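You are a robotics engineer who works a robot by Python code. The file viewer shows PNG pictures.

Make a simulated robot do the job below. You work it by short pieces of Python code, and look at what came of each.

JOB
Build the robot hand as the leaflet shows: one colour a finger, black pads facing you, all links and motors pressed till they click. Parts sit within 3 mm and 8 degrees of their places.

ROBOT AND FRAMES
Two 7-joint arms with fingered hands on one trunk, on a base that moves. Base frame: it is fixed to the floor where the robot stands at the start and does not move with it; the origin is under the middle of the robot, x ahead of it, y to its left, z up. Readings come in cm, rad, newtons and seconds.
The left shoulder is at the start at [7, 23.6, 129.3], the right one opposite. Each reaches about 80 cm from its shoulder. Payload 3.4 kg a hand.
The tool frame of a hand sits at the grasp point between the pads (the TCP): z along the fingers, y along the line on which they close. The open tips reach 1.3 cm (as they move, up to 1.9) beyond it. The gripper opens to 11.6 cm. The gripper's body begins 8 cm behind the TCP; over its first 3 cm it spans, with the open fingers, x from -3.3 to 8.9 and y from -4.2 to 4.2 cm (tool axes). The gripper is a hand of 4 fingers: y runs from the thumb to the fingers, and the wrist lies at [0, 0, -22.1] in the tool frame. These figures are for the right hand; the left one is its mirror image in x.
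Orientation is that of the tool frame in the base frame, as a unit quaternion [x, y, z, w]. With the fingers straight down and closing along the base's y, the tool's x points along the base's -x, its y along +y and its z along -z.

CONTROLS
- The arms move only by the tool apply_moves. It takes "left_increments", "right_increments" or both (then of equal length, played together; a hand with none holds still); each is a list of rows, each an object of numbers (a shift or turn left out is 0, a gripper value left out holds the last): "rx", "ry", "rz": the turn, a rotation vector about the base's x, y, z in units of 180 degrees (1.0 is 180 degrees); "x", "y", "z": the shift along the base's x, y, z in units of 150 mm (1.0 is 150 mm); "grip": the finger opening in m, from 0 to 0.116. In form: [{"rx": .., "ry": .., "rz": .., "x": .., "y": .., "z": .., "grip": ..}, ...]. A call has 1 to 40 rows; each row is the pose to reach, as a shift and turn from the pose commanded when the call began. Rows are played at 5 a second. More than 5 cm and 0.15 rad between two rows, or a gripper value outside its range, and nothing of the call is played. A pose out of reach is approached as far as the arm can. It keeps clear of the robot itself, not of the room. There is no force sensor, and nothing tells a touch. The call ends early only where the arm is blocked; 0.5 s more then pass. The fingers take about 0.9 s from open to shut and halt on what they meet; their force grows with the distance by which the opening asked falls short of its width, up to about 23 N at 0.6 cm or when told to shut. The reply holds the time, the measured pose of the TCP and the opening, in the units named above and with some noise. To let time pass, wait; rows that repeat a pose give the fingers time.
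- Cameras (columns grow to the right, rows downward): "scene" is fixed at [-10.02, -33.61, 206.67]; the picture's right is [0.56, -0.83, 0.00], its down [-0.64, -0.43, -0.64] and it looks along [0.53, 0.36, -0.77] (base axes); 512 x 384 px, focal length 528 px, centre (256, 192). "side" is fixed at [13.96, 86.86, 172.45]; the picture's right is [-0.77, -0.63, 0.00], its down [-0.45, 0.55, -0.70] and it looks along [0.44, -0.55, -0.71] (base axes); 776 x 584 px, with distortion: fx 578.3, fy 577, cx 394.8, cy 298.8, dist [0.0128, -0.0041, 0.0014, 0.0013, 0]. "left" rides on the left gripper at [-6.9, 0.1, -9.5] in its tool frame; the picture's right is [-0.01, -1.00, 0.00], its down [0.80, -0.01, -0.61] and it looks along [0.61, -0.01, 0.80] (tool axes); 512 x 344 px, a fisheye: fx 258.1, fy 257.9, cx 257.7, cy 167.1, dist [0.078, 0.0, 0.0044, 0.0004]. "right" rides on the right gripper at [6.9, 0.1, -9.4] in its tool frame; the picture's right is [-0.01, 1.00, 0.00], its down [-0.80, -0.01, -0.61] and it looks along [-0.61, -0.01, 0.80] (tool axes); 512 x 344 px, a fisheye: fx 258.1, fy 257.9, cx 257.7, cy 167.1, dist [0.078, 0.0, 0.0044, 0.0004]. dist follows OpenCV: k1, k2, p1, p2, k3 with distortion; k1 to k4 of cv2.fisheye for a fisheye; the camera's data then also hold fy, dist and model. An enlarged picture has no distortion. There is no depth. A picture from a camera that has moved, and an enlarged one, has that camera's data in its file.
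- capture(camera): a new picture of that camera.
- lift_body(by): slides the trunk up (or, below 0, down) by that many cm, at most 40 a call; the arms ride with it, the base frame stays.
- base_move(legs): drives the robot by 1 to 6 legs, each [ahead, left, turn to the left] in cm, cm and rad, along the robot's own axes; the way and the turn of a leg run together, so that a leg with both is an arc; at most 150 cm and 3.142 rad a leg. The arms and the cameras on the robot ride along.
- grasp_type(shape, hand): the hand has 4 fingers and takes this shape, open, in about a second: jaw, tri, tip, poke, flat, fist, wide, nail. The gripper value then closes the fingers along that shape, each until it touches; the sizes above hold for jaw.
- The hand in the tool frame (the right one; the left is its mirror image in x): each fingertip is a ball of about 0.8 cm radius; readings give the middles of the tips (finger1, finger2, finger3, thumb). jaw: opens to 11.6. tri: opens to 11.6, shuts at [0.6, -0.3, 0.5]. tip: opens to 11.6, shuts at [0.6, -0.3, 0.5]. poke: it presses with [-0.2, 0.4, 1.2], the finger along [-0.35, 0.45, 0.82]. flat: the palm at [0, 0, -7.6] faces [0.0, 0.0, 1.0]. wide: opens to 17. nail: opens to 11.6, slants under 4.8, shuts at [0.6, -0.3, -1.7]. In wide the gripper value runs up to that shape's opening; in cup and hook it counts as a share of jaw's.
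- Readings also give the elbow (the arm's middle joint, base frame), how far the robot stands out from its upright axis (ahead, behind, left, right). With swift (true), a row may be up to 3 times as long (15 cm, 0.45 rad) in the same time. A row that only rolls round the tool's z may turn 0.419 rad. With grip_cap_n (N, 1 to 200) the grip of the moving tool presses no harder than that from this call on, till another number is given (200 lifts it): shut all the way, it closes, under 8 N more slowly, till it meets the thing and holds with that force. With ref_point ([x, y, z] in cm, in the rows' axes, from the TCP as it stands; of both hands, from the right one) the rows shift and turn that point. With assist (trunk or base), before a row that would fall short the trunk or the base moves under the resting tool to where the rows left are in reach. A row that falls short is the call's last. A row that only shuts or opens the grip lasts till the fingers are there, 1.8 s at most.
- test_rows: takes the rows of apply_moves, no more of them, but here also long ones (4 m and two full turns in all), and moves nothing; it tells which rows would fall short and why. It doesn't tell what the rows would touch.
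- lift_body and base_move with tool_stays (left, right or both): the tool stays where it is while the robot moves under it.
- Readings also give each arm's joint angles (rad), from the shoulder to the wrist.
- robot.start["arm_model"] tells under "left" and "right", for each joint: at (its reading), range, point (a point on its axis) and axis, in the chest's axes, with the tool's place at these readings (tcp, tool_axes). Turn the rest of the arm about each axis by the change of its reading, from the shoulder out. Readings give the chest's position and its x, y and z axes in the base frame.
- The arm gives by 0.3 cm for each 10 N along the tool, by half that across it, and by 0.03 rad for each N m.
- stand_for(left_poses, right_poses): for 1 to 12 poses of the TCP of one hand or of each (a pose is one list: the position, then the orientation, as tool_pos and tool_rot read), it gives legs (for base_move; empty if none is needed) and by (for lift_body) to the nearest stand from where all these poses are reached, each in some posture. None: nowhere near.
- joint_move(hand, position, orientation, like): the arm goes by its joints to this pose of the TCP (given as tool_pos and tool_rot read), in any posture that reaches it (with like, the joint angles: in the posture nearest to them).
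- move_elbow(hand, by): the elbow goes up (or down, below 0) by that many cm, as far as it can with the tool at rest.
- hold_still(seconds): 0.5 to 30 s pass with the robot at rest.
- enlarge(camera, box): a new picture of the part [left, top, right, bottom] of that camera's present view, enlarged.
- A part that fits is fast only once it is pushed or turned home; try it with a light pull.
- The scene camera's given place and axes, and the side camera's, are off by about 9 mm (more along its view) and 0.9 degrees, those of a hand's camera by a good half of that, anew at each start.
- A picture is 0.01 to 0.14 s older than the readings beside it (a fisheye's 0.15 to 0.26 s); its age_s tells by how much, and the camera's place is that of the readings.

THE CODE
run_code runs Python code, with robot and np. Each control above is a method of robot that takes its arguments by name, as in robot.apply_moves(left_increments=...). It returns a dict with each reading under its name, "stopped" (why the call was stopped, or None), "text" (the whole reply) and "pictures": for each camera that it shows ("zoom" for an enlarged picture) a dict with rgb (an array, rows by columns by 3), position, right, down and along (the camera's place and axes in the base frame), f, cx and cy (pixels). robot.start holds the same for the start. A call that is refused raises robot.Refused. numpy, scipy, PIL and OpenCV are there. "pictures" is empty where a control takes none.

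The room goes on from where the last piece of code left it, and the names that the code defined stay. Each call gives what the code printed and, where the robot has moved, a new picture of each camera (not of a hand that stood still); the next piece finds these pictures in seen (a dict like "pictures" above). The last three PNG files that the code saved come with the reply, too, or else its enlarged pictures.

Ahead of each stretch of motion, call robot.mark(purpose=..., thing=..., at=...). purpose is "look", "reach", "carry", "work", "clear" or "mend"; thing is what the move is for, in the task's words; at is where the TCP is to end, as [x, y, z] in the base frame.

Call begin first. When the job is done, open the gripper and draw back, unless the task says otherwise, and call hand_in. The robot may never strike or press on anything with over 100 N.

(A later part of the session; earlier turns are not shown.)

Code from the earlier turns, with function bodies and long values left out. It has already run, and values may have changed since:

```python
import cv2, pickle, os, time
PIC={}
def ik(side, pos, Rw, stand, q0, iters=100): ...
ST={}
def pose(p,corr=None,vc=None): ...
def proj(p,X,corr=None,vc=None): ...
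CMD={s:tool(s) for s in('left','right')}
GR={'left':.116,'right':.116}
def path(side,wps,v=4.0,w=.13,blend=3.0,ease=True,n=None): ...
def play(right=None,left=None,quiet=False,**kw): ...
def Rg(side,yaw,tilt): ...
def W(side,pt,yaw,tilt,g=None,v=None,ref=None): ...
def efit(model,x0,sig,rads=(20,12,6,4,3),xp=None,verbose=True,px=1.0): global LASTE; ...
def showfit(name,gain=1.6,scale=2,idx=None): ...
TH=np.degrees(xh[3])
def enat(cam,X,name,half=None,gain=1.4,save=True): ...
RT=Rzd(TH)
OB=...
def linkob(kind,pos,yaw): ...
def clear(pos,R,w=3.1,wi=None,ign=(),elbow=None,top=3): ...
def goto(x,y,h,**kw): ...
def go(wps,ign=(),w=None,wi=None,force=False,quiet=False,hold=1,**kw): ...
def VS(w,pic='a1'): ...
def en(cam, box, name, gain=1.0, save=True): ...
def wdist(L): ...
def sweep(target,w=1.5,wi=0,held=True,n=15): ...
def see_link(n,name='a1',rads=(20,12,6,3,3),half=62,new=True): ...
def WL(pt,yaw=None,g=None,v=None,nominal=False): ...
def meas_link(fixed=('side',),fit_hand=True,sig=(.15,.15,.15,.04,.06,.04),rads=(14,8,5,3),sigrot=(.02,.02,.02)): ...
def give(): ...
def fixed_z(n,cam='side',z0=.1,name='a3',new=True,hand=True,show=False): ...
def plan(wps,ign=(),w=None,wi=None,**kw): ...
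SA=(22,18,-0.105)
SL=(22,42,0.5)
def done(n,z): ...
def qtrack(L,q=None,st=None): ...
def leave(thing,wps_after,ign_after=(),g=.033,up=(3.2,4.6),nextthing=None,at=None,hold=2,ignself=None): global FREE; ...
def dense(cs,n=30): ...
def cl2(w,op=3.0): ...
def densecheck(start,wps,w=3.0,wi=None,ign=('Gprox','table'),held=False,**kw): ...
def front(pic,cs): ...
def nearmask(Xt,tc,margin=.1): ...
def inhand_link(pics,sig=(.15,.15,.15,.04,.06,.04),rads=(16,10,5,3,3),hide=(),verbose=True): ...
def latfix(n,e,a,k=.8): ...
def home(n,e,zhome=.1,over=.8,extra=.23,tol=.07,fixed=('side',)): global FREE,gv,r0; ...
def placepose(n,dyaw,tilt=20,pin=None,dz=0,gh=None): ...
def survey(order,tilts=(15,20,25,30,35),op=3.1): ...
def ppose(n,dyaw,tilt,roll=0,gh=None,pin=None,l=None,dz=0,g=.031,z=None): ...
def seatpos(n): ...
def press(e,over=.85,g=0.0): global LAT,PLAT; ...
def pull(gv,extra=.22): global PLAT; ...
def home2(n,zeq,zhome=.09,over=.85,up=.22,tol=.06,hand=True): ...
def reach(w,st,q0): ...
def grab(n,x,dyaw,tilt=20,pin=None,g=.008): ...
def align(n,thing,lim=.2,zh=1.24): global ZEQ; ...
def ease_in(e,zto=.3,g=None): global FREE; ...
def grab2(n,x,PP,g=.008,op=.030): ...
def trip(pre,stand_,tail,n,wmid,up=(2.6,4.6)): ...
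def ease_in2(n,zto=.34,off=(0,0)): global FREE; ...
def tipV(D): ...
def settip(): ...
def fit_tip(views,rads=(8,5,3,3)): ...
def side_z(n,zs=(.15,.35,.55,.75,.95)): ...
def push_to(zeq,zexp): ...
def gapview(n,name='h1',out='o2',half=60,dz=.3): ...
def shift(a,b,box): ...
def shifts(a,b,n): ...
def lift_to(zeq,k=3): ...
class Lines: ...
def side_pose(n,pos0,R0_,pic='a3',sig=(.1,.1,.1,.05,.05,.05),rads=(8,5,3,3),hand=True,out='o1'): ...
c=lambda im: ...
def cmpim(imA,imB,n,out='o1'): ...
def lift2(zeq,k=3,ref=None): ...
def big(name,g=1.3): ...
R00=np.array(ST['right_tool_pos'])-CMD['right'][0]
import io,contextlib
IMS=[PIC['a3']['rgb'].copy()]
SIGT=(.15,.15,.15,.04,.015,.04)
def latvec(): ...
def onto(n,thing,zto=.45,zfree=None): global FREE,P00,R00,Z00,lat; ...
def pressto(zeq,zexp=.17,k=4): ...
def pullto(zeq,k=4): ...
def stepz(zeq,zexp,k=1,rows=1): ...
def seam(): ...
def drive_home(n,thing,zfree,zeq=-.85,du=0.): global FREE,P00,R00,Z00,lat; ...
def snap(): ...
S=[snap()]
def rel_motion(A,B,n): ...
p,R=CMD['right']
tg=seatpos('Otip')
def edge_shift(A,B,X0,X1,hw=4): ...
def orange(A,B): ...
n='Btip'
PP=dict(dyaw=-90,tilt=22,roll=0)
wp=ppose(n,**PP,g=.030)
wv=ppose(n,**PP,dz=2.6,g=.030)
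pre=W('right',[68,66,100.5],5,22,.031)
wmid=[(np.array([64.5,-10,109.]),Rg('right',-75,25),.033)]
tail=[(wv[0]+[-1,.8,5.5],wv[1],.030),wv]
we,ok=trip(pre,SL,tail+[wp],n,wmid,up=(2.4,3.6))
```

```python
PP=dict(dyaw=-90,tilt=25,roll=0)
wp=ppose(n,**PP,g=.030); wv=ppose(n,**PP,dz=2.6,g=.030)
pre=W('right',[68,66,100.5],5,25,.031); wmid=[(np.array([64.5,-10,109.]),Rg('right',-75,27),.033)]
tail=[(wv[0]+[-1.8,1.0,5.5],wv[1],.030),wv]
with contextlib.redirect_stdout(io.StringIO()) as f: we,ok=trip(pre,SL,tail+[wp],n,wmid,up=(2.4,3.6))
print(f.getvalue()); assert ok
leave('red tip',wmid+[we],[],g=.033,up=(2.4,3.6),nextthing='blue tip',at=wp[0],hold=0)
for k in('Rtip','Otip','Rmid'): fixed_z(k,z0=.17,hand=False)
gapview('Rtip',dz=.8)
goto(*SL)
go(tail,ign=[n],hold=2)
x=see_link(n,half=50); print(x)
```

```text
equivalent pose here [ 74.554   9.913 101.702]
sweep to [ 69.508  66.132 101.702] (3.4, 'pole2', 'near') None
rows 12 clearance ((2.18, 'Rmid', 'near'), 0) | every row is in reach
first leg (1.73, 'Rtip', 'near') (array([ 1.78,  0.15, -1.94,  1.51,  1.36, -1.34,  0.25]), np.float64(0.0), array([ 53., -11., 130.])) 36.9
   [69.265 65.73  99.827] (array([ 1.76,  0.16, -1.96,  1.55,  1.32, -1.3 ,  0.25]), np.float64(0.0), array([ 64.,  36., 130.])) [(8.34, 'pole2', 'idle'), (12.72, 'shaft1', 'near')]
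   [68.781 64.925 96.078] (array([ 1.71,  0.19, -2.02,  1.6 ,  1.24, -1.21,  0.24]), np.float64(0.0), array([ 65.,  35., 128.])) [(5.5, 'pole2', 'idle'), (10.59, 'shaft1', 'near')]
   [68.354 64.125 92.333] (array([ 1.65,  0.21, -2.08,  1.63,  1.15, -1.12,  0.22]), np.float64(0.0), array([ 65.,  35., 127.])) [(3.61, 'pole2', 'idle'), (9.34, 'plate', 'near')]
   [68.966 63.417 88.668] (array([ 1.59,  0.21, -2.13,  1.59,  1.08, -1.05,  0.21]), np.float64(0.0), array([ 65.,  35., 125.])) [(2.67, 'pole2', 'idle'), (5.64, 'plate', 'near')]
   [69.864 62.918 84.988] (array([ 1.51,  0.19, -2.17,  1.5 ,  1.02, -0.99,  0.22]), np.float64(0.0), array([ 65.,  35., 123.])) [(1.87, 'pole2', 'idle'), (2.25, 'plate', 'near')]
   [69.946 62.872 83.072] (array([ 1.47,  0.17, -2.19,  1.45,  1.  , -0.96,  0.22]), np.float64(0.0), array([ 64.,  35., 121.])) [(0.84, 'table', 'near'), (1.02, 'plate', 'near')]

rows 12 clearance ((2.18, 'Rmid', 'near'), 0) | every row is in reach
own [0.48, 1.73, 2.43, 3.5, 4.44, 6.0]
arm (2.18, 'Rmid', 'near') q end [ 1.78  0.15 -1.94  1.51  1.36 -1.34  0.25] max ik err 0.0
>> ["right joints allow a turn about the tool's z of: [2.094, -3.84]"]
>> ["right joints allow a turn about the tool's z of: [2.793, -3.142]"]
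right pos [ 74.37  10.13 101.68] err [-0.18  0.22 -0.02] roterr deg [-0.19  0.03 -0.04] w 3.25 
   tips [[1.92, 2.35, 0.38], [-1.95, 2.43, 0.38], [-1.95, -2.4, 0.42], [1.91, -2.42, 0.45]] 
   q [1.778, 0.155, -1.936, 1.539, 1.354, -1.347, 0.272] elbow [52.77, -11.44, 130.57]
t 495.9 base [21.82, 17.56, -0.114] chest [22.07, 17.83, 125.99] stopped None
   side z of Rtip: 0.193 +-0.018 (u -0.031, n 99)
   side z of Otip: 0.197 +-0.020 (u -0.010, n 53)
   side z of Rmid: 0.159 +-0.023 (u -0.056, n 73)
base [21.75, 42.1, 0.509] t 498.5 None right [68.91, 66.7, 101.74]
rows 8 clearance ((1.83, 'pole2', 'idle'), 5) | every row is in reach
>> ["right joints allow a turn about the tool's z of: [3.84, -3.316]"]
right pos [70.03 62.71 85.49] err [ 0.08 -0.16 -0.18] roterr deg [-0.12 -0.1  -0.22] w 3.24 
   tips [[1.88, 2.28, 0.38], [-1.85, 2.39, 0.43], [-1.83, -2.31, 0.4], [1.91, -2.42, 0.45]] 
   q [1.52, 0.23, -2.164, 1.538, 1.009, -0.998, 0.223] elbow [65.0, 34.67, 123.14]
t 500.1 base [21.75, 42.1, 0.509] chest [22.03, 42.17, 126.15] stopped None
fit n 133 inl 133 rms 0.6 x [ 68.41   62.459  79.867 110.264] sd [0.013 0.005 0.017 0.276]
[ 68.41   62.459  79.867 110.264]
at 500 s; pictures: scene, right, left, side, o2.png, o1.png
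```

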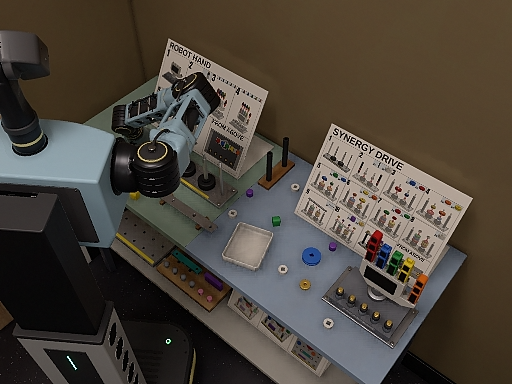

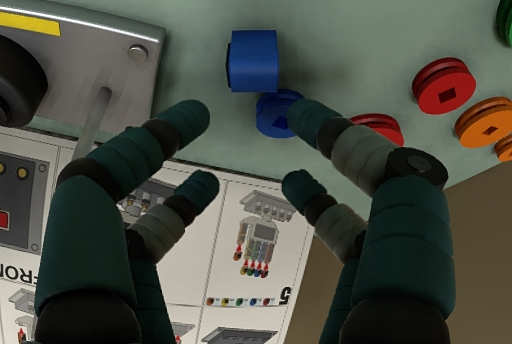

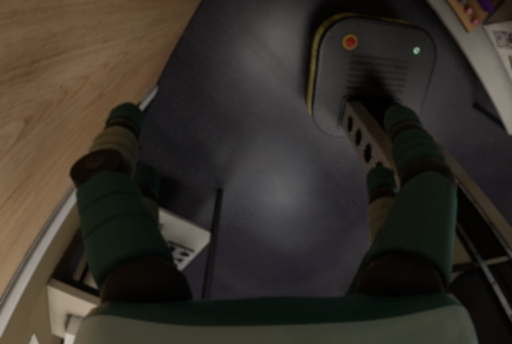

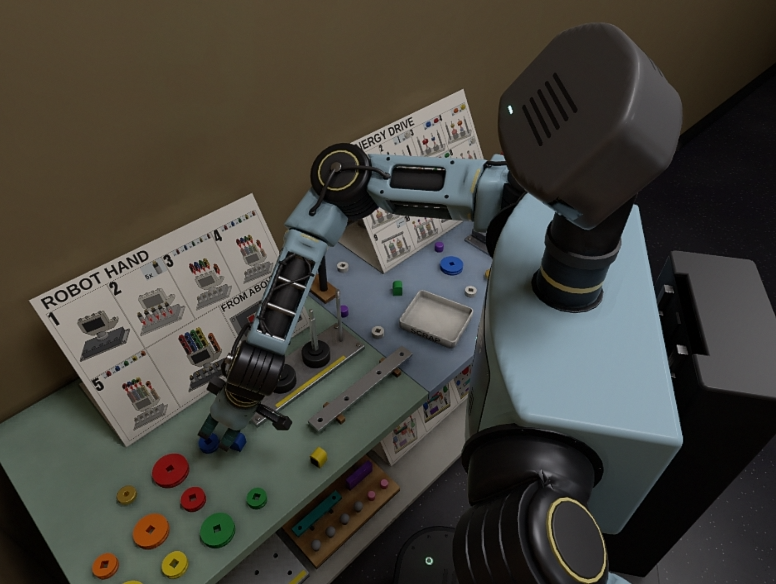

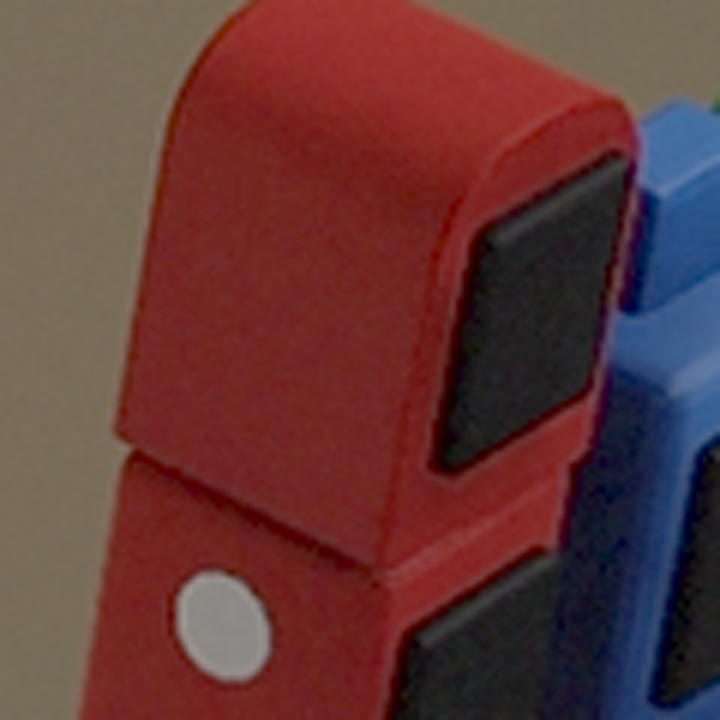

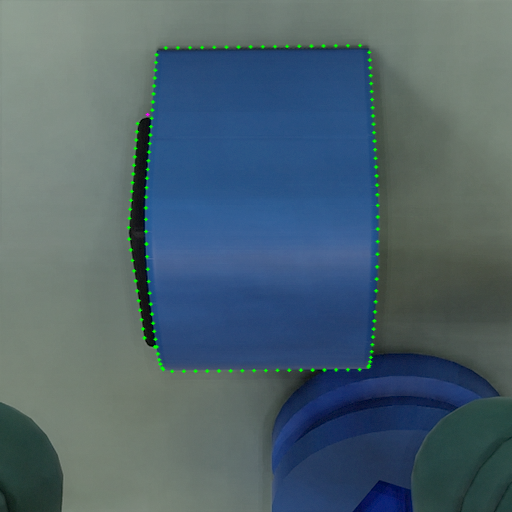

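```python
ok=grab2(n,x,PP); assert ok
tgt=seatpos(n); robot.mark(purpose='carry',thing='blue tip',at=[float(v) for v in WL(tgt,nominal=True)[0]])
en('right',[185,25,325,175],'a1',save=False); inhand_link(['a1'],sig=SIGT,rads=(20,12,6,3,3)); showfit('o2',scale=1)
p0,R0c=CMD['right']
wps=[(p0+[-.3,0.1,2.8],R0c,0.0,2.5),(p0+[-2.2,1,7.5],R0c,0.0),W('right',[66,65,102],0,25,0.)]
oo=densecheck(CMD['right'],wps,w=1.8,wi=0,held=True,ign=['table']); print(min(o[1] for o in oo),min(o[2] for o in oo))
assert min(o[1][0] for o in oo)>.55 and min(o[2][0] for o in oo)>.45
go(wps,w=1.8,wi=0,hold=0,quiet=True)
assert sweep(SA,1.8,0,n=40)
goto(*SA)
wps=[WL(tgt+RT@[-3,14,4.4],yaw=TH+25),WL(tgt+RT@[-2.8,2.5,4.8],yaw=TH+2),WL(tgt+RT@[-.3,-.2,3.8]),WL(tgt+[0,0,1.65],v=2)]
oo=densecheck(CMD['right'],wps,w=1.8,wi=0,held=True,ign=['table'])
print(min(o[1] for o in oo),min(o[2] for o in oo)); print(*oo[-9:],sep='\n')
L=path('right',wps); print([t[0] for t in qtrack(L)][::3])
assert min(o[1][0] for o in oo)>.6 and min(o[2][0] for o in oo)>.45
go(wps,w=1.8,wi=0,hold=2)
e,a=meas_link(sig=SIGT); zfree=fixed_z(n,z0=e[2])
```

```text
move [-0.188  0.128 -2.729]
rows 4 clearance ((0.71, 'table', 'near'), 3) | every row is in reach
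>> ["right joints allow a turn about the tool's z of: [3.84, -3.316]"]
>> ["right joints allow a turn about the tool's z of: [3.84, -3.316]"]
width 1.82 [[1.91, 1.72, 0.37], [-1.93, 0.59, 0.07], [-1.93, -0.5, 0.02], [1.89, -1.62, 0.46]]
fit n 85 inl 85 rms 0.82 x [-0.058 -0.031 -0.025  0.014 -0.01  -0.005] sd [0.018 0.007 0.031 0.012 0.014 0.009]
   in hand: grip pt [1.822 0.149 0.275] turn vs nominal (deg, tool axes) [ 0.8 -0.5 -0.3]
(1.51, 'disc0', 'idle') (2.03, 'disc0')
rows 7 clearance ((1.87, 'table', 'near'), 0) | every row is in reach
>> ["right joints allow a turn about the tool's z of: [2.618, -3.316]"]
sweep to [ 72.599  10.351 103.202] (4.9, 'shaft1', 'near') (4.12, 'shaft1')
base [22.4, 17.88, -0.112] t 506.9 None right [72.63, 10.55, 103.12]
(1.32, 'Rtip', 'near') (0.74, 'Bmid')
(array([ 67.4,  -0.7, 107.5]), (12.6, 'Rtip', 'idle'), (15.26, 'Rtip'))
(array([ 65.9,  -3.9, 108.8]), (9.86, 'Rtip', 'idle'), (12.07, 'Rtip'))
(array([ 64.6,  -7.2, 109.9]), (7.39, 'Rtip', 'idle'), (9.11, 'Rtip'))
(array([ 63.9, -10.7, 110.2]), (5.31, 'Rtip', 'idle'), (6.08, 'Rtip'))
(array([ 63.5, -14.2, 110.3]), (3.91, 'Rtip', 'near'), (3.06, 'Rtip'))
(array([ 63.1, -17.6, 110.4]), (2.55, 'Rtip', 'near'), (1.92, 'Rtip'))
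(array([ 64.2, -20.7, 109.8]), (2.13, 'Rtip', 'near'), (1.26, 'Rtip'))
(array([ 65.2, -21.7, 108.3]), (1.67, 'Rtip', 'near'), (1.06, 'Rtip'))
(array([ 65.3, -21.6, 107.3]), (1.32, 'Rtip', 'near'), (0.74, 'Bmid'))
[array([ 1.81,  0.2 , -1.9 ,  1.64,  1.39, -1.45,  0.45]), array([ 1.93,  0.5 , -1.9 ,  1.91,  1.48, -1.59,  0.69]), array([ 2.02,  0.8 , -1.94,  2.02,  1.54, -1.71,  0.81]), array([ 2.04,  0.98, -2.01,  1.89,  1.49, -1.75,  0.8 ])]
rows 14 clearance ((1.32, 'Rtip', 'near'), 11) | every row is in reach
>> ["right joints allow a turn about the tool's z of: [2.094, -3.665]"]
right pos [ 65.41 -21.84 107.45] err [ 0.08 -0.26  0.12] roterr deg [-0.21 -0.3   0.26] w 1.8 
   tips [[1.92, 1.63, 0.35], [-1.93, 0.59, 0.07], [-1.93, -0.5, 0.02], [1.89, -1.62, 0.46]] 
   q [1.957, 0.995, -2.009, 1.843, 1.422, -1.703, 0.784] elbow [40.62, -29.52, 131.76]
t 509.9 base [22.4, 17.87, -0.112] chest [22.37, 18.0, 126.39] stopped None
fit n 85 inl 85 rms 0.52 x [-0.013  0.008 -0.01   0.001 -0.006  0.007] sd [0.017 0.006 0.029 0.012 0.013 0.009]
   in hand: grip pt [1.809 0.157 0.265] turn vs nominal (deg, tool axes) [ 0.9 -0.9  0.1]
fit n 287 inl 284 rms 0.65 x [ 0.    -0.    -0.    -0.075 -0.204  0.044] sd [0.001 0.001 0.001 0.011 0.014 0.014]
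   hand only: link-seat [ 0.067 -0.426  1.612]
JOINT link-seat [ 0.067 -0.456  1.591] turn [-1.3 -0.4 -0.2] sd [0.007 0.029 0.022] [0.8 0.4 0.6] scales [ 0.003 -0.001] fixed off [0.025 0.022 0.009] grip pt [1.815 0.157 0.27 ] vis-cmd [ 0.007 -0.411 -0.064]
   side z of Btip: 1.788 +-0.020 (u -0.036, n 73)
at 510 s; pictures: scene, right, left, side, o2.png, o1.png
```

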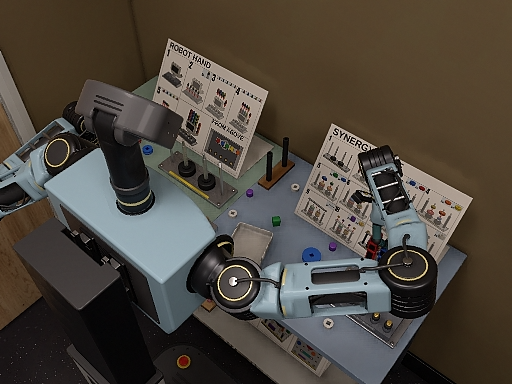

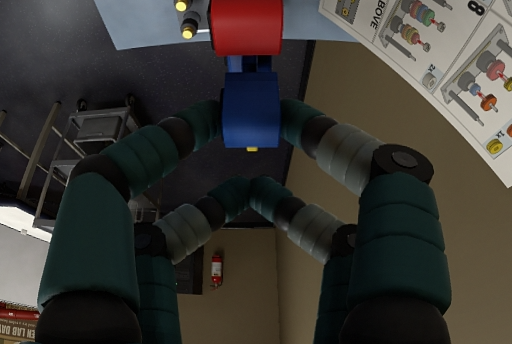

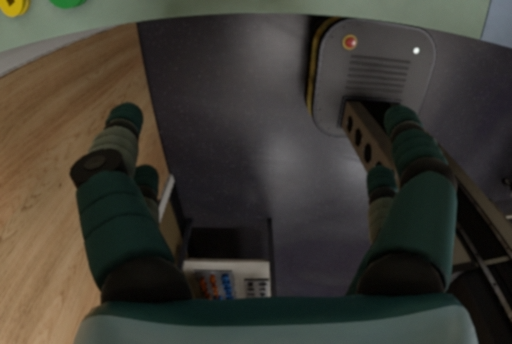

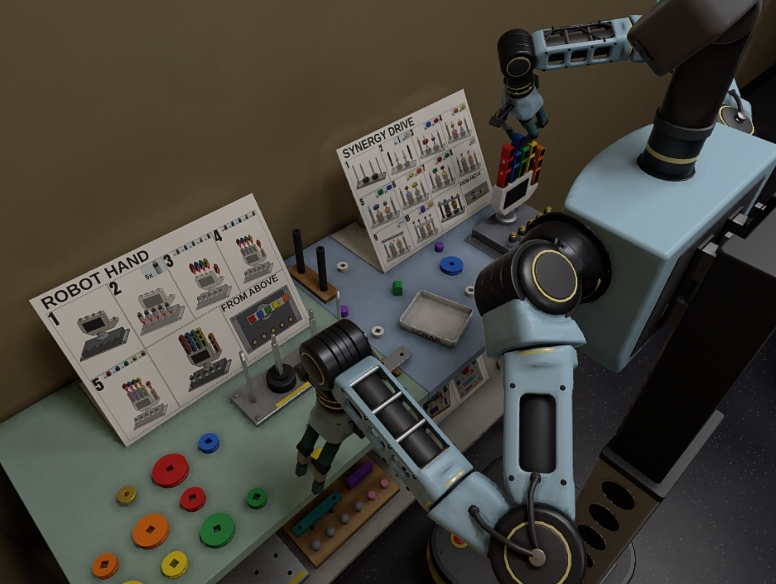

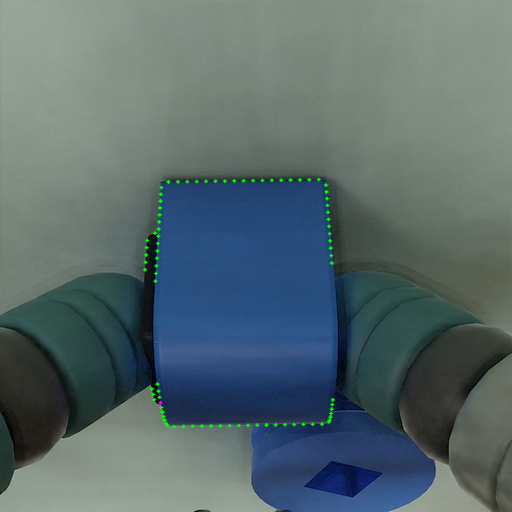

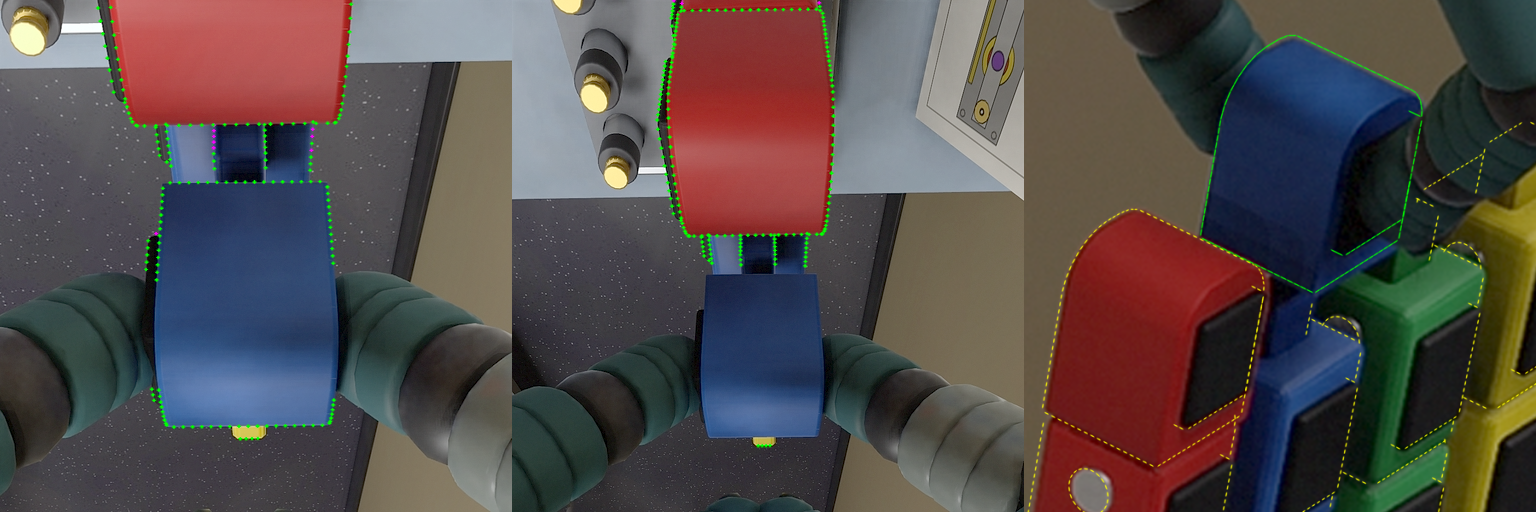

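```python
def fit_tip(n,thing,zh=1.3):
    global e,a,zfree,S
    tgt=seatpos(n); robot.mark(purpose='work',thing=thing,at=[float(v) for v in VS(WL(tgt+[0,0,.18]))[0]])
    go([VS(WL(tgt+[0,0,zh]))],n=2,hold=2,w=1.8,wi=0,quiet=True)
    e,a=meas_link(sig=SIGT); zfree=fixed_z(n,z0=e[2])
    if np.abs(e[:2]).max()<.17 and np.abs(a).max()<1.6 and e[2]>1.1 and LASTE[2][2]<.05:
        os.replace('o1.png','o0.png'); z=drive_home(n,thing,e[2]+.02,du=.015); S=[snap()]; e,a=meas_link(sig=SIGT); return z
    print('NOT PRESSED')
z=fit_tip(n,'blue tip')
```

```text
rows 4 clearance ((0.86, 'Rtip', 'near'), 1) | every row is in reach
>> ["right joints allow a turn about the tool's z of: [2.094, -3.665]"]
fit n 64 inl 64 rms 0.41 x [ 0.016  0.002 -0.032 -0.004  0.001 -0.003] sd [0.022 0.007 0.033 0.013 0.014 0.01 ]
   in hand: grip pt [1.831 0.159 0.239] turn vs nominal (deg, tool axes) [ 0.7 -1.7 -0. ]
fit n 345 inl 343 rms 0.67 x [-0.    -0.002  0.001 -0.014 -0.25  -0.184] sd [0.001 0.001 0.001 0.01  0.011 0.013]
   hand only: link-seat [ 0.041 -0.027  1.17 ]
JOINT link-seat [ 0.037 -0.026  1.168] turn [ 0.1  0.1 -0.1] sd [0.006 0.026 0.021] [1.  0.4 0.6] scales [0.001 0.001] fixed off [0.027 0.022 0.005] grip pt [1.828 0.158 0.245] vis-cmd [ 0.037 -0.463 -0.211]
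   side z of Btip: 1.195 +-0.019 (u -0.012, n 70)
>> ["right joints allow a turn about the tool's z of: [2.094, -3.665]"]
side z of Btip: 0.152 +-0.019 (u -0.011, n 48) score 45.9
PRESS zeq -0.85 z 0.152 F(cam) 29.0 F(give) 27.2 [-0.177  0.206  0.815]
fit n 40 inl 40 rms 0.21 x [-0.096  0.004 -0.139 -0.005  0.    -0.007] sd [0.036 0.011 0.05  0.016 0.015 0.014]
   in hand: grip pt [1.732 0.163 0.106] turn vs nominal (deg, tool axes) [ 0.6 -1.5 -0.3]
fit n 471 inl 468 rms 0.87 x [ 0.002 -0.004  0.001 -0.02  -0.208 -0.107] sd [0.001 0.001 0.001 0.008 0.011 0.012]
   hand only: link-seat [-0.005  0.07   0.181]
JOINT link-seat [-0.008  0.102  0.21 ] turn [ 0.4 -0.6  0.3] sd [0.008 0.035 0.028] [1.1 0.6 0.7] scales [-0.003  0.005] fixed off [0.026 0.023 0.005] grip pt [1.747 0.162 0.078] vis-cmd [ 0.003 -0.2    0.667]
at 513 s; pictures: scene, right, side, o0.png, o1.png
```

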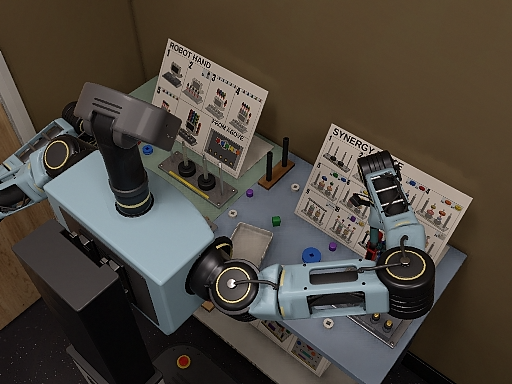

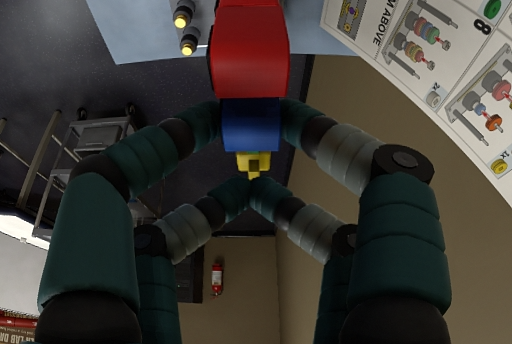

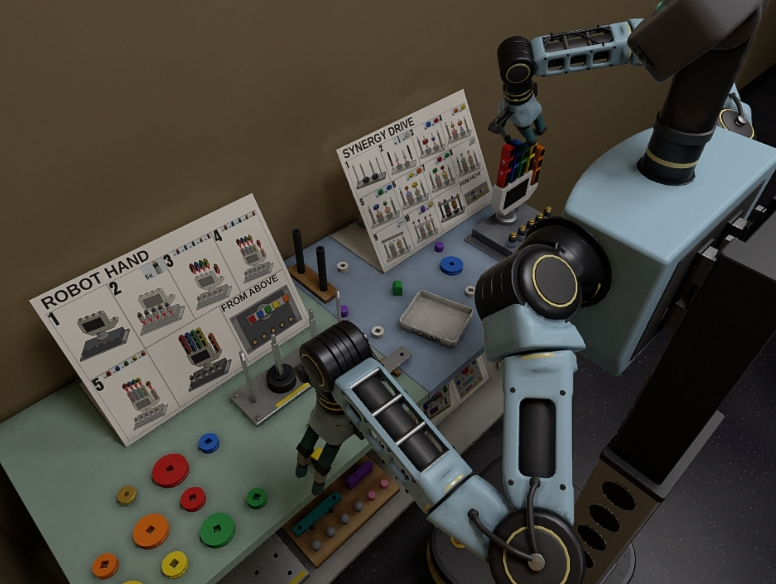

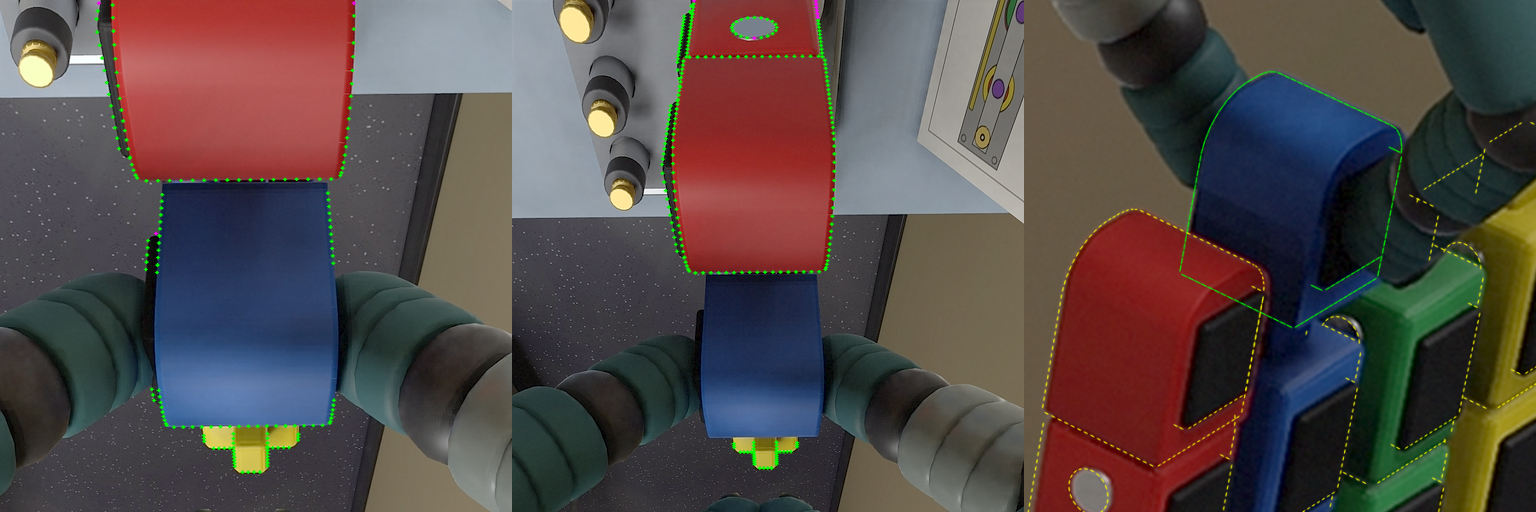

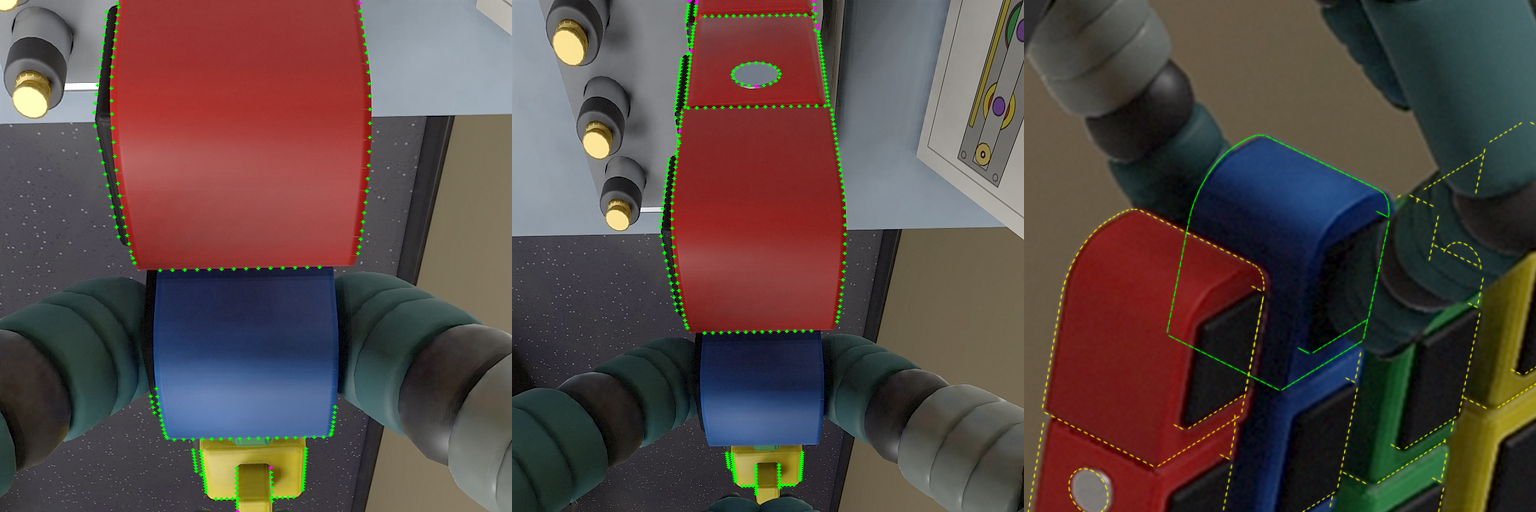

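```python
z=pullto(.24,k=3); S.append(snap()); cmpim(S[0][0],S[1][0],n,'o1')
n2='Gtip'; sv=dict(OB); OB['Btip']=linkob('tip',seatpos('Btip')+[0,0,.18],TH)
for t in (15,20,25):
    w=ppose(n2,-90,t,0,g=.030); print(t,'pick',sorted(clear(w[0],w[1],3.0,ign=[n2],top=2)+clear(w[0],w[1],1.8,0,ign=[n2],top=2))[:3])
    w=placepose(n2,-90,t); q,er,el=ik('right',w[0],w[1],(*SA,ST['chest position'][2]),np.array(ST['right_joint angles'])); print('   seat',clear(w[0],w[1],3.3,top=2),clear(w[0]-[0,0,.2],w[1],1.8,0,top=3),q.round(2),round(er,3))
```

```text
>> ["right joints allow a turn about the tool's z of: [2.094, -3.665]"]
side z of Btip: 0.169 +-0.019 (u 0.000, n 45) score 41.6
zeq 0.24 z 0.169 F(cam) -2.0 F(give) -4.8 [-0.12   0.047 -0.145]
pad corner 399 330 [0.018 0.068] 0.935
top 423 268 [-0.03   0.038] 0.994
top back fail
mid pad top 405 350 [-0.038 -0.007] 0.993
15 pick [(0.84, 'table', 'near'), (0.84, 'table', 'near'), (1.14, 'tray', 'near')]
   seat [(1.25, 'Gmid', 'near'), (1.59, 'Btip', 'near')] [(0.6, 'Gmid', 'near'), (1.14, 'Ymid', 'idle'), (1.25, 'Btip', 'near')] [ 1.97  1.11 -2.04  1.76  1.51 -1.59  0.6 ] 0.013
20 pick [(0.84, 'table', 'near'), (0.84, 'table', 'near'), (1.0, 'tray', 'near')]
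   seat [(1.25, 'Gmid', 'near'), (1.59, 'Btip', 'near')] [(0.6, 'Gmid', 'near'), (1.2, 'Btip', 'near'), (1.44, 'Ymid', 'idle')] [ 1.98  1.06 -2.06  1.77  1.46 -1.63  0.66] 0.004
25 pick [(0.84, 'table', 'near'), (0.84, 'table', 'near'), (0.84, 'tray', 'near')]
   seat [(1.25, 'Gmid', 'near'), (1.58, 'Btip', 'near')] [(0.6, 'Gmid', 'near'), (1.12, 'Btip', 'near'), (1.73, 'Bmid', 'near')] [ 1.98  1.02 -2.08  1.79  1.41 -1.66  0.71] 0.001
at 514 s; pictures: scene, side, o1.png
```

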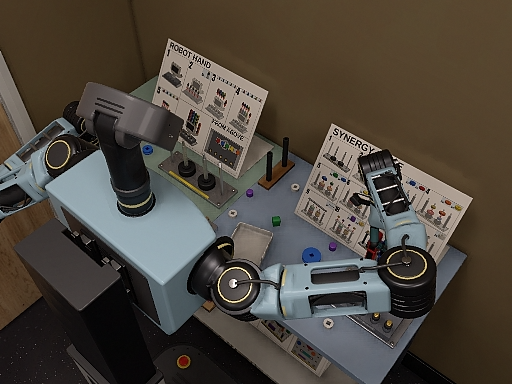

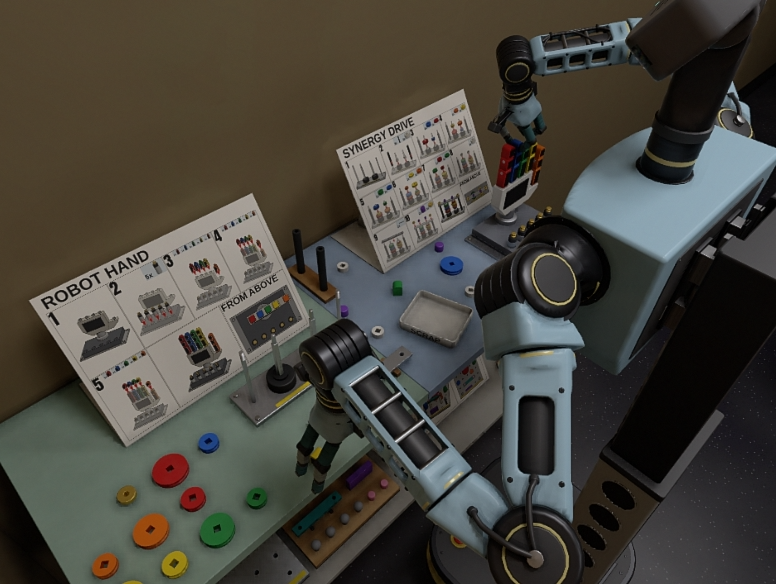

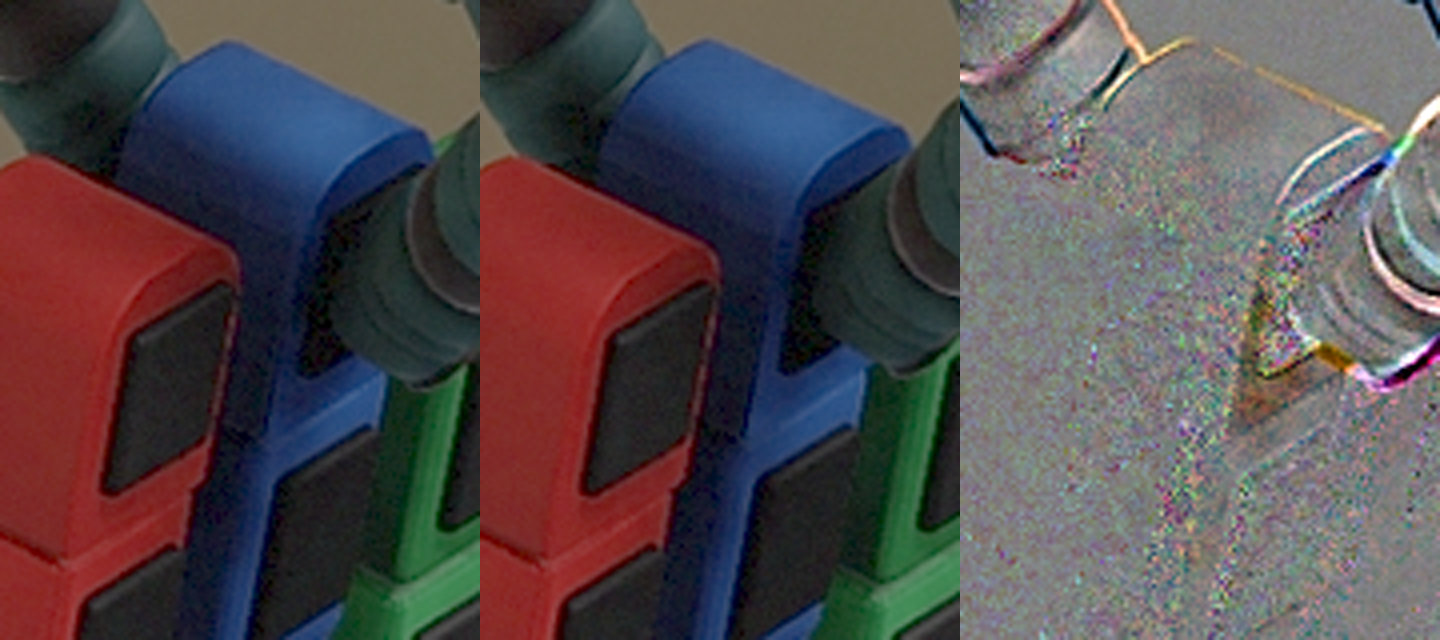

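```python
done('Btip',.175)
n='Gtip'; PP=dict(dyaw=-90,tilt=20,roll=0)
wp=ppose(n,**PP,g=.030); wv=ppose(n,**PP,dz=2.6,g=.030); print(wp[0])
wps=[(np.array([65.5,-13,109.3]),Rg('right',-70,23),.033),(np.array([68,3,100.]),Rg('right',0,21),.031),(wv[0]+[-.5,-1,4.5],wv[1],.030),wv]
p0,R0c=CMD['right']; GR['right']=.033; L=plan([(p0+[0,0,2.4],R0c,.033,2.5),(p0+[0,0,3.6],R0c,.033)]+wps+[wp],ign=[n,'Btip']); GR['right']=0.
qt=qtrack(L)
for (a_,b_,g_),t,d in zip(L,qt,wdist(L)): print(a_,t[0],d,clear(a_,b_,3.1,elbow=t[2],ign=[n],top=2))
```

```text
[72.714 15.04  82.936]
rows 23 clearance ((0.84, 'table', 'near'), 22) | every row is in reach
wdist 33.9 49.0
[ 65.308 -21.154 107.286] [ 1.99  0.96 -2.04  1.83  1.48 -1.69  0.78] 39.8 [(0.3, 'Btip', 'near'), (1.13, 'Rtip', 'near')]
[ 65.323 -20.505 109.392] [ 2.03  0.96 -2.01  1.84  1.51 -1.73  0.75] 39.7 [(1.77, 'Btip', 'near'), (1.9, 'Rtip', 'near')]
[ 65.375 -18.289 109.53 ] [ 2.03  0.94 -2.    1.89  1.5  -1.71  0.71] 38.5 [(1.76, 'Rtip', 'near'), (2.76, 'Btip', 'near')]
[ 65.431 -15.932 109.427] [ 2.03  0.91 -1.99  1.94  1.5  -1.68  0.66] 37.3 [(2.41, 'Rtip', 'near'), (3.25, 'Btip', 'idle')]
[ 65.497 -13.611 109.28 ] [ 2.03  0.88 -1.97  1.99  1.49 -1.65  0.61] 36.4 [(3.02, 'Rtip', 'idle'), (3.87, 'Btip', 'idle')]
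[ 65.697 -11.738 108.566] [ 2.01  0.86 -1.97  2.02  1.46 -1.61  0.55] 35.6 [(2.52, 'Rtip', 'idle'), (4.56, 'Btip', 'idle')]
[ 65.958 -10.068 107.596] [ 1.99  0.84 -1.97  2.05  1.43 -1.56  0.48] 35.0 [(2.76, 'Rtip', 'idle'), (4.55, 'Rmid', 'idle')]
[ 66.219  -8.398 106.625] [ 1.97  0.82 -1.97  2.07  1.4  -1.51  0.41] 34.5 [(3.87, 'Rtip', 'idle'), (5.1, 'Rmid', 'idle')]
[ 66.48   -6.728 105.655] [ 1.95  0.79 -1.98  2.08  1.37 -1.46  0.34] 34.2 [(5.27, 'Rtip', 'idle'), (6.07, 'Rmid', 'idle')]
[ 66.741  -5.058 104.684] [ 1.93  0.77 -1.98  2.09  1.34 -1.41  0.26] 34.0 [(6.1, 'Rtip', 'idle'), (7.37, 'Rmid', 'idle')]
[ 67.002  -3.389 103.713] [ 1.91  0.75 -1.98  2.09  1.31 -1.35  0.18] 33.9 [(7.06, 'Rtip', 'idle'), (8.16, 'Rmid', 'idle')]
[ 67.263  -1.719 102.743] [ 1.88  0.72 -1.99  2.09  1.29 -1.3   0.09] 34.0 [(8.37, 'Rtip', 'idle'), (9.07, 'Rmid', 'idle')]
[ 67.524  -0.049 101.772] [ 1.86  0.7  -1.99  2.08  1.27 -1.24 -0.  ] 34.3 [(9.91, 'Rtip', 'idle'), (10.28, 'Rmid', 'idle')]
[ 67.785   1.621 100.801] [ 1.84  0.67 -2.    2.06  1.25 -1.19 -0.1 ] 34.7 [(11.6, 'Rtip', 'idle'), (11.74, 'Rmid', 'idle')]
[68.159  3.346 99.649] [ 1.81  0.63 -2.    2.03  1.24 -1.13 -0.21] 35.4 [(13.05, 'Rmid', 'near'), (13.06, 'Rtip', 'near')]
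[68.849  5.224 97.993] [ 1.77  0.58 -2.01  1.97  1.23 -1.06 -0.32] 36.7 [(12.75, 'leafS', 'idle'), (13.62, 'tray', 'near')]
[69.572  7.117 96.284] [ 1.72  0.52 -2.02  1.9   1.23 -1.   -0.45] 38.3 [(11.24, 'leafS', 'idle'), (11.68, 'tray', 'near')]
[70.295  9.011 94.575] [ 1.68  0.46 -2.02  1.82  1.25 -0.93 -0.59] 40.0 [(9.77, 'leafS', 'idle'), (9.9, 'tray', 'near')]
[71.017 10.904 92.866] [ 1.64  0.4  -2.03  1.73  1.28 -0.88 -0.75] 41.9 [(8.24, 'tray', 'near'), (8.35, 'leafS', 'idle')]
[71.74  12.798 91.157] [ 1.59  0.34 -2.03  1.62  1.34 -0.83 -0.93] 44.0 [(6.68, 'tray', 'near'), (6.96, 'leafS', 'idle')]
[72.353 14.306 88.676] [ 1.52  0.27 -2.03  1.5   1.37 -0.78 -1.06] 46.1 [(4.56, 'tray', 'near'), (5.65, 'leafS', 'idle')]
[72.684 14.978 84.89 ] [ 1.44  0.2  -2.06  1.39  1.34 -0.73 -1.08] 48.1 [(2.07, 'tray', 'near'), (2.79, 'table', 'near')]
[72.714 15.04  82.936] [ 1.39  0.18 -2.07  1.33  1.33 -0.7  -1.09] 49.0 [(0.84, 'table', 'near'), (0.97, 'tray', 'near')]
at 514 s; pictures: scene, side
```

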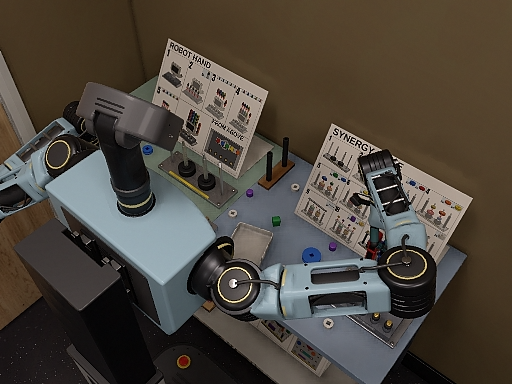

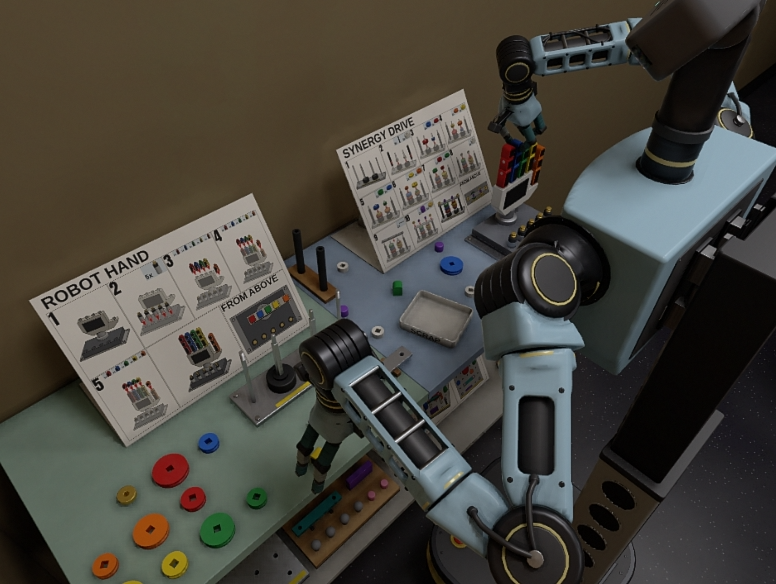

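```python
wps[0]=(np.array([65.5,-12.5,109.6]),Rg('right',-70,23),.033)
leave('blue tip',wps,[n],g=.033,up=(2.4,4.0),nextthing='green tip',at=wp[0])
for k in('Btip','Rtip','Otip'): fixed_z(k,z0=.17,hand=False)
x=see_link(n,half=50); print(x)
```

```text
rows 25 clearance ((1.18, 'Rtip', 'near'), 0) | every row is in reach
own [0.39, 2.01, 2.97, 3.62, 4.18, 4.93]
arm (1.18, 'Rtip', 'near') q end [ 1.45  0.21 -2.05  1.4   1.35 -0.74 -1.08] max ik err 0.0
>> ["right joints allow a turn about the tool's z of: [2.094, -3.665]"]
>> ["right joints allow a turn about the tool's z of: [4.887, -1.92]"]
right pos [72.77 14.73 85.63] err [ 0.06 -0.31  0.09] roterr deg [ 0.03  0.24 -0.07] w 3.09 
   tips [[1.93, 2.34, 0.57], [-1.86, 2.37, 0.39], [-1.91, -2.28, 0.49], [1.74, -2.35, 0.54]] 
   q [1.433, 0.232, -2.04, 1.407, 1.323, -0.735, -1.082] elbow [53.01, -12.79, 121.17]
t 520.2 base [22.4, 17.87, -0.112] chest [22.38, 18.08, 126.45] stopped None
   side z of Btip: -0.097 +-0.034 (u -0.008, n 40)
   side z of Rtip: 0.237 +-0.043 (u 0.003, n 24)
   side z of Otip: 0.199 +-0.020 (u -0.010, n 53)
fit n 133 inl 133 rms 0.57 x [ 71.423  14.209  80.092 132.486] sd [0.01  0.009 0.018 0.272]
[ 71.423  14.209  80.092 132.486]
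at 520 s; pictures: scene, right, side, o1.png
```

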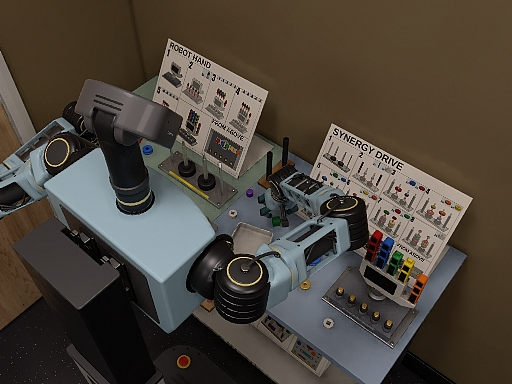

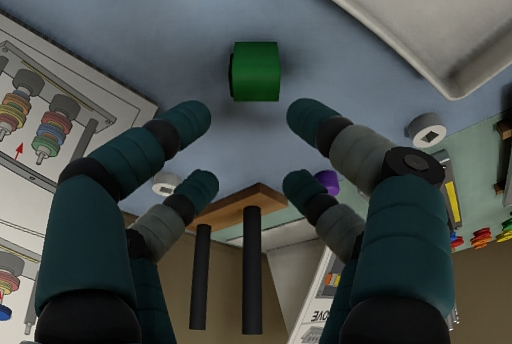

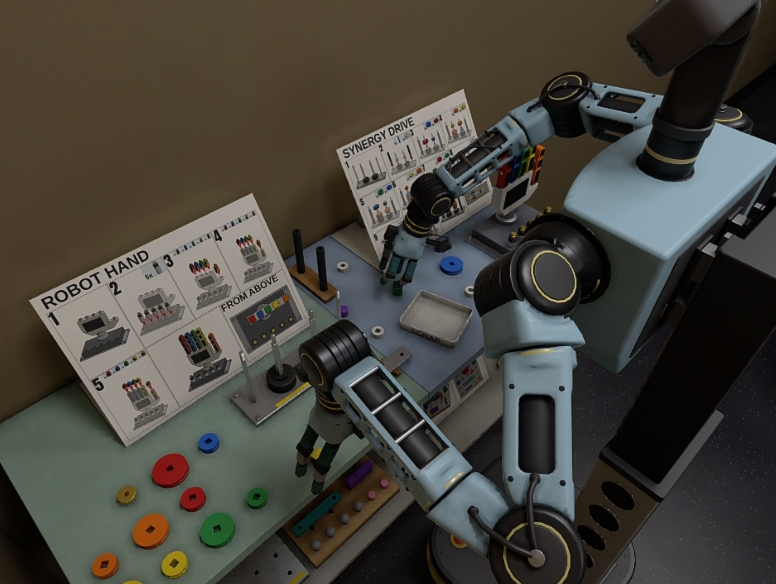

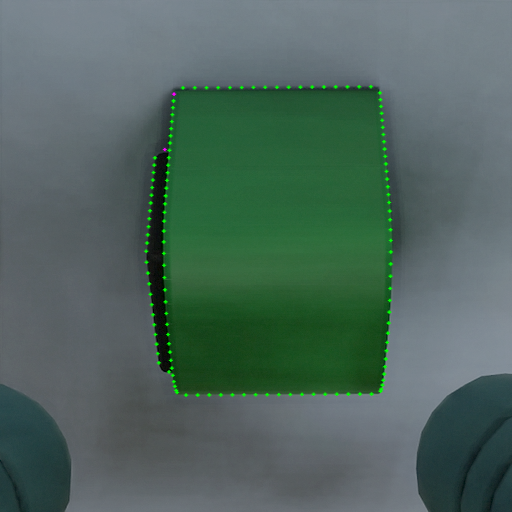

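```python
ok=grab2(n,x,PP); assert ok
tgt=seatpos(n); robot.mark(purpose='carry',thing='green tip',at=[float(v) for v in WL(tgt,nominal=True)[0]])
en('right',[185,25,325,175],'a1',save=False); inhand_link(['a1'],sig=SIGT,rads=(20,12,6,3,3)); showfit('o2',scale=1)
p0,R0c=CMD['right']
wps=[(p0+[0,0,2.8],R0c,0.0,2.5),(p0+[-.5,-1,7],R0c,0.0),(np.array([66,1,101.5]),Rg('right',-10,20),0.),WL(tgt+RT@[-3.3,12,4.7],yaw=TH+28),WL(tgt+RT@[-3,2.5,5.0],yaw=TH+2),WL(tgt+RT@[-.3,0,3.9]),WL(tgt+RT@[0,.2,1.65],v=2)]
oo=densecheck(CMD['right'],wps,w=1.8,wi=0,held=True,ign=['table'])
print(min(o[1] for o in oo),min(o[2] for o in oo)); print(*oo[-12:],sep='\n')
L=path('right',wps); print([t[0] for t in qtrack(L)][::4],min(wdist(L)))
assert min(o[1][0] for o in oo)>.6 and min(o[2][0] for o in oo)>.45
go(wps,w=1.8,wi=0,hold=2)
e,a=meas_link(sig=SIGT)
```

```text
move [-0.102  0.267 -2.586]
rows 4 clearance ((0.85, 'table', 'near'), 3) | every row is in reach
>> ["right joints allow a turn about the tool's z of: [4.887, -1.92]"]
>> ["right joints allow a turn about the tool's z of: [4.887, -1.92]"]
width 1.73 [[1.82, 1.78, 0.38], [-1.85, 0.6, -0.13], [-1.89, -0.47, 0.01], [1.75, -1.46, 0.27]]
fit n 89 inl 88 rms 0.79 x [ 0.031 -0.074  0.04   0.015 -0.012 -0.012] sd [0.02  0.007 0.032 0.012 0.013 0.01 ]
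   in hand: grip pt [1.911 0.194 0.34 ] turn vs nominal (deg, tool axes) [ 0.9 -0.7 -0.7]
(1.19, 'Btip', 'near') (0.73, 'Gmid')
(array([ 65.1,  -4.3, 104.9]), (7.19, 'Rtip', 'idle'), (11.32, 'Rmid'))
(array([ 64.8,  -6. , 106.1]), (6.56, 'Rtip', 'idle'), (9.8, 'Rtip'))
(array([ 64.5,  -7.7, 107.2]), (5.75, 'Rtip', 'idle'), (8.29, 'Rtip'))
(array([ 64.2,  -9.4, 108.3]), (4.6, 'Rtip', 'idle'), (6.8, 'Rtip'))
(array([ 63.9, -11.1, 109.4]), (4.16, 'Rtip', 'idle'), (5.47, 'Rtip'))
(array([ 63.6, -13. , 110.3]), (4.1, 'Rtip', 'idle'), (4.26, 'Rtip'))
(array([ 63.2, -15.6, 110.4]), (3.35, 'Rtip', 'near'), (2.46, 'Rtip'))
(array([ 62.8, -18.3, 110.5]), (2.8, 'Rtip', 'near'), (2.19, 'Rtip'))
(array([ 62.5, -21. , 110.6]), (2.84, 'Rtip', 'near'), (2.22, 'Btip'))
(array([ 63.8, -23.7, 109.9]), (2.4, 'Btip', 'near'), (1.37, 'Btip'))
(array([ 64.8, -24.6, 108.2]), (1.62, 'Btip', 'near'), (0.87, 'Btip'))
(array([ 65. , -24.6, 107.3]), (1.19, 'Btip', 'near'), (0.73, 'Gmid'))
[array([ 1.39,  0.19, -2.04,  1.35,  1.31, -0.73, -1.08]), array([ 1.63,  0.43, -2.01,  1.78,  1.23, -0.92, -0.64]), array([ 1.79,  0.66, -1.98,  2.07,  1.23, -1.18, -0.12]), array([ 1.9 ,  0.81, -1.94,  2.15,  1.35, -1.41,  0.24]), array([ 2.  ,  0.94, -1.92,  2.1 ,  1.49, -1.61,  0.52]), array([ 2.04,  1.11, -1.96,  1.97,  1.51, -1.74,  0.71])] 32.6
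rows 26 clearance ((1.19, 'Btip', 'near'), 23) | every row is in reach
>> ["right joints allow a turn about the tool's z of: [2.269, -3.665]"]
right pos [ 64.92 -25.   107.11] err [-0.06 -0.43 -0.16] roterr deg [ 0.03 -0.07 -0.13] w 1.72 
   tips [[1.82, 1.78, 0.38], [-1.91, 0.63, 0.11], [-1.89, -0.47, 0.01], [1.96, -1.5, 0.35]] 
   q [1.979, 1.112, -2.014, 1.817, 1.447, -1.649, 0.665] elbow [37.64, -30.79, 131.0]
t 528.2 base [22.4, 17.87, -0.112] chest [22.32, 17.95, 126.52] stopped None
fit n 91 inl 91 rms 0.3 x [ 0.066  0.004 -0.052  0.009  0.003  0.028] sd [0.018 0.006 0.028 0.01  0.013 0.009]
   in hand: grip pt [1.978 0.199 0.289] turn vs nominal (deg, tool axes) [ 1.4 -0.5  0.9]
fit n 294 inl 292 rms 0.68 x [ 0.    -0.001  0.001  0.051 -0.181 -0.046] sd [0.001 0.001 0.001 0.012 0.017 0.015]
   hand only: link-seat [-0.069 -0.155  1.465]
JOINT link-seat [-0.074 -0.225  1.381] turn [ 0.1 -0.1 -1.9] sd [0.007 0.023 0.019] [0.7 0.4 0.5] scales [ 0.008 -0.001] fixed off [0.027 0.029 0.007] grip pt [1.943 0.196 0.365] vis-cmd [-0.128 -0.438 -0.235]
at 528 s; pictures: scene, right, side, o2.png, o1.png
```

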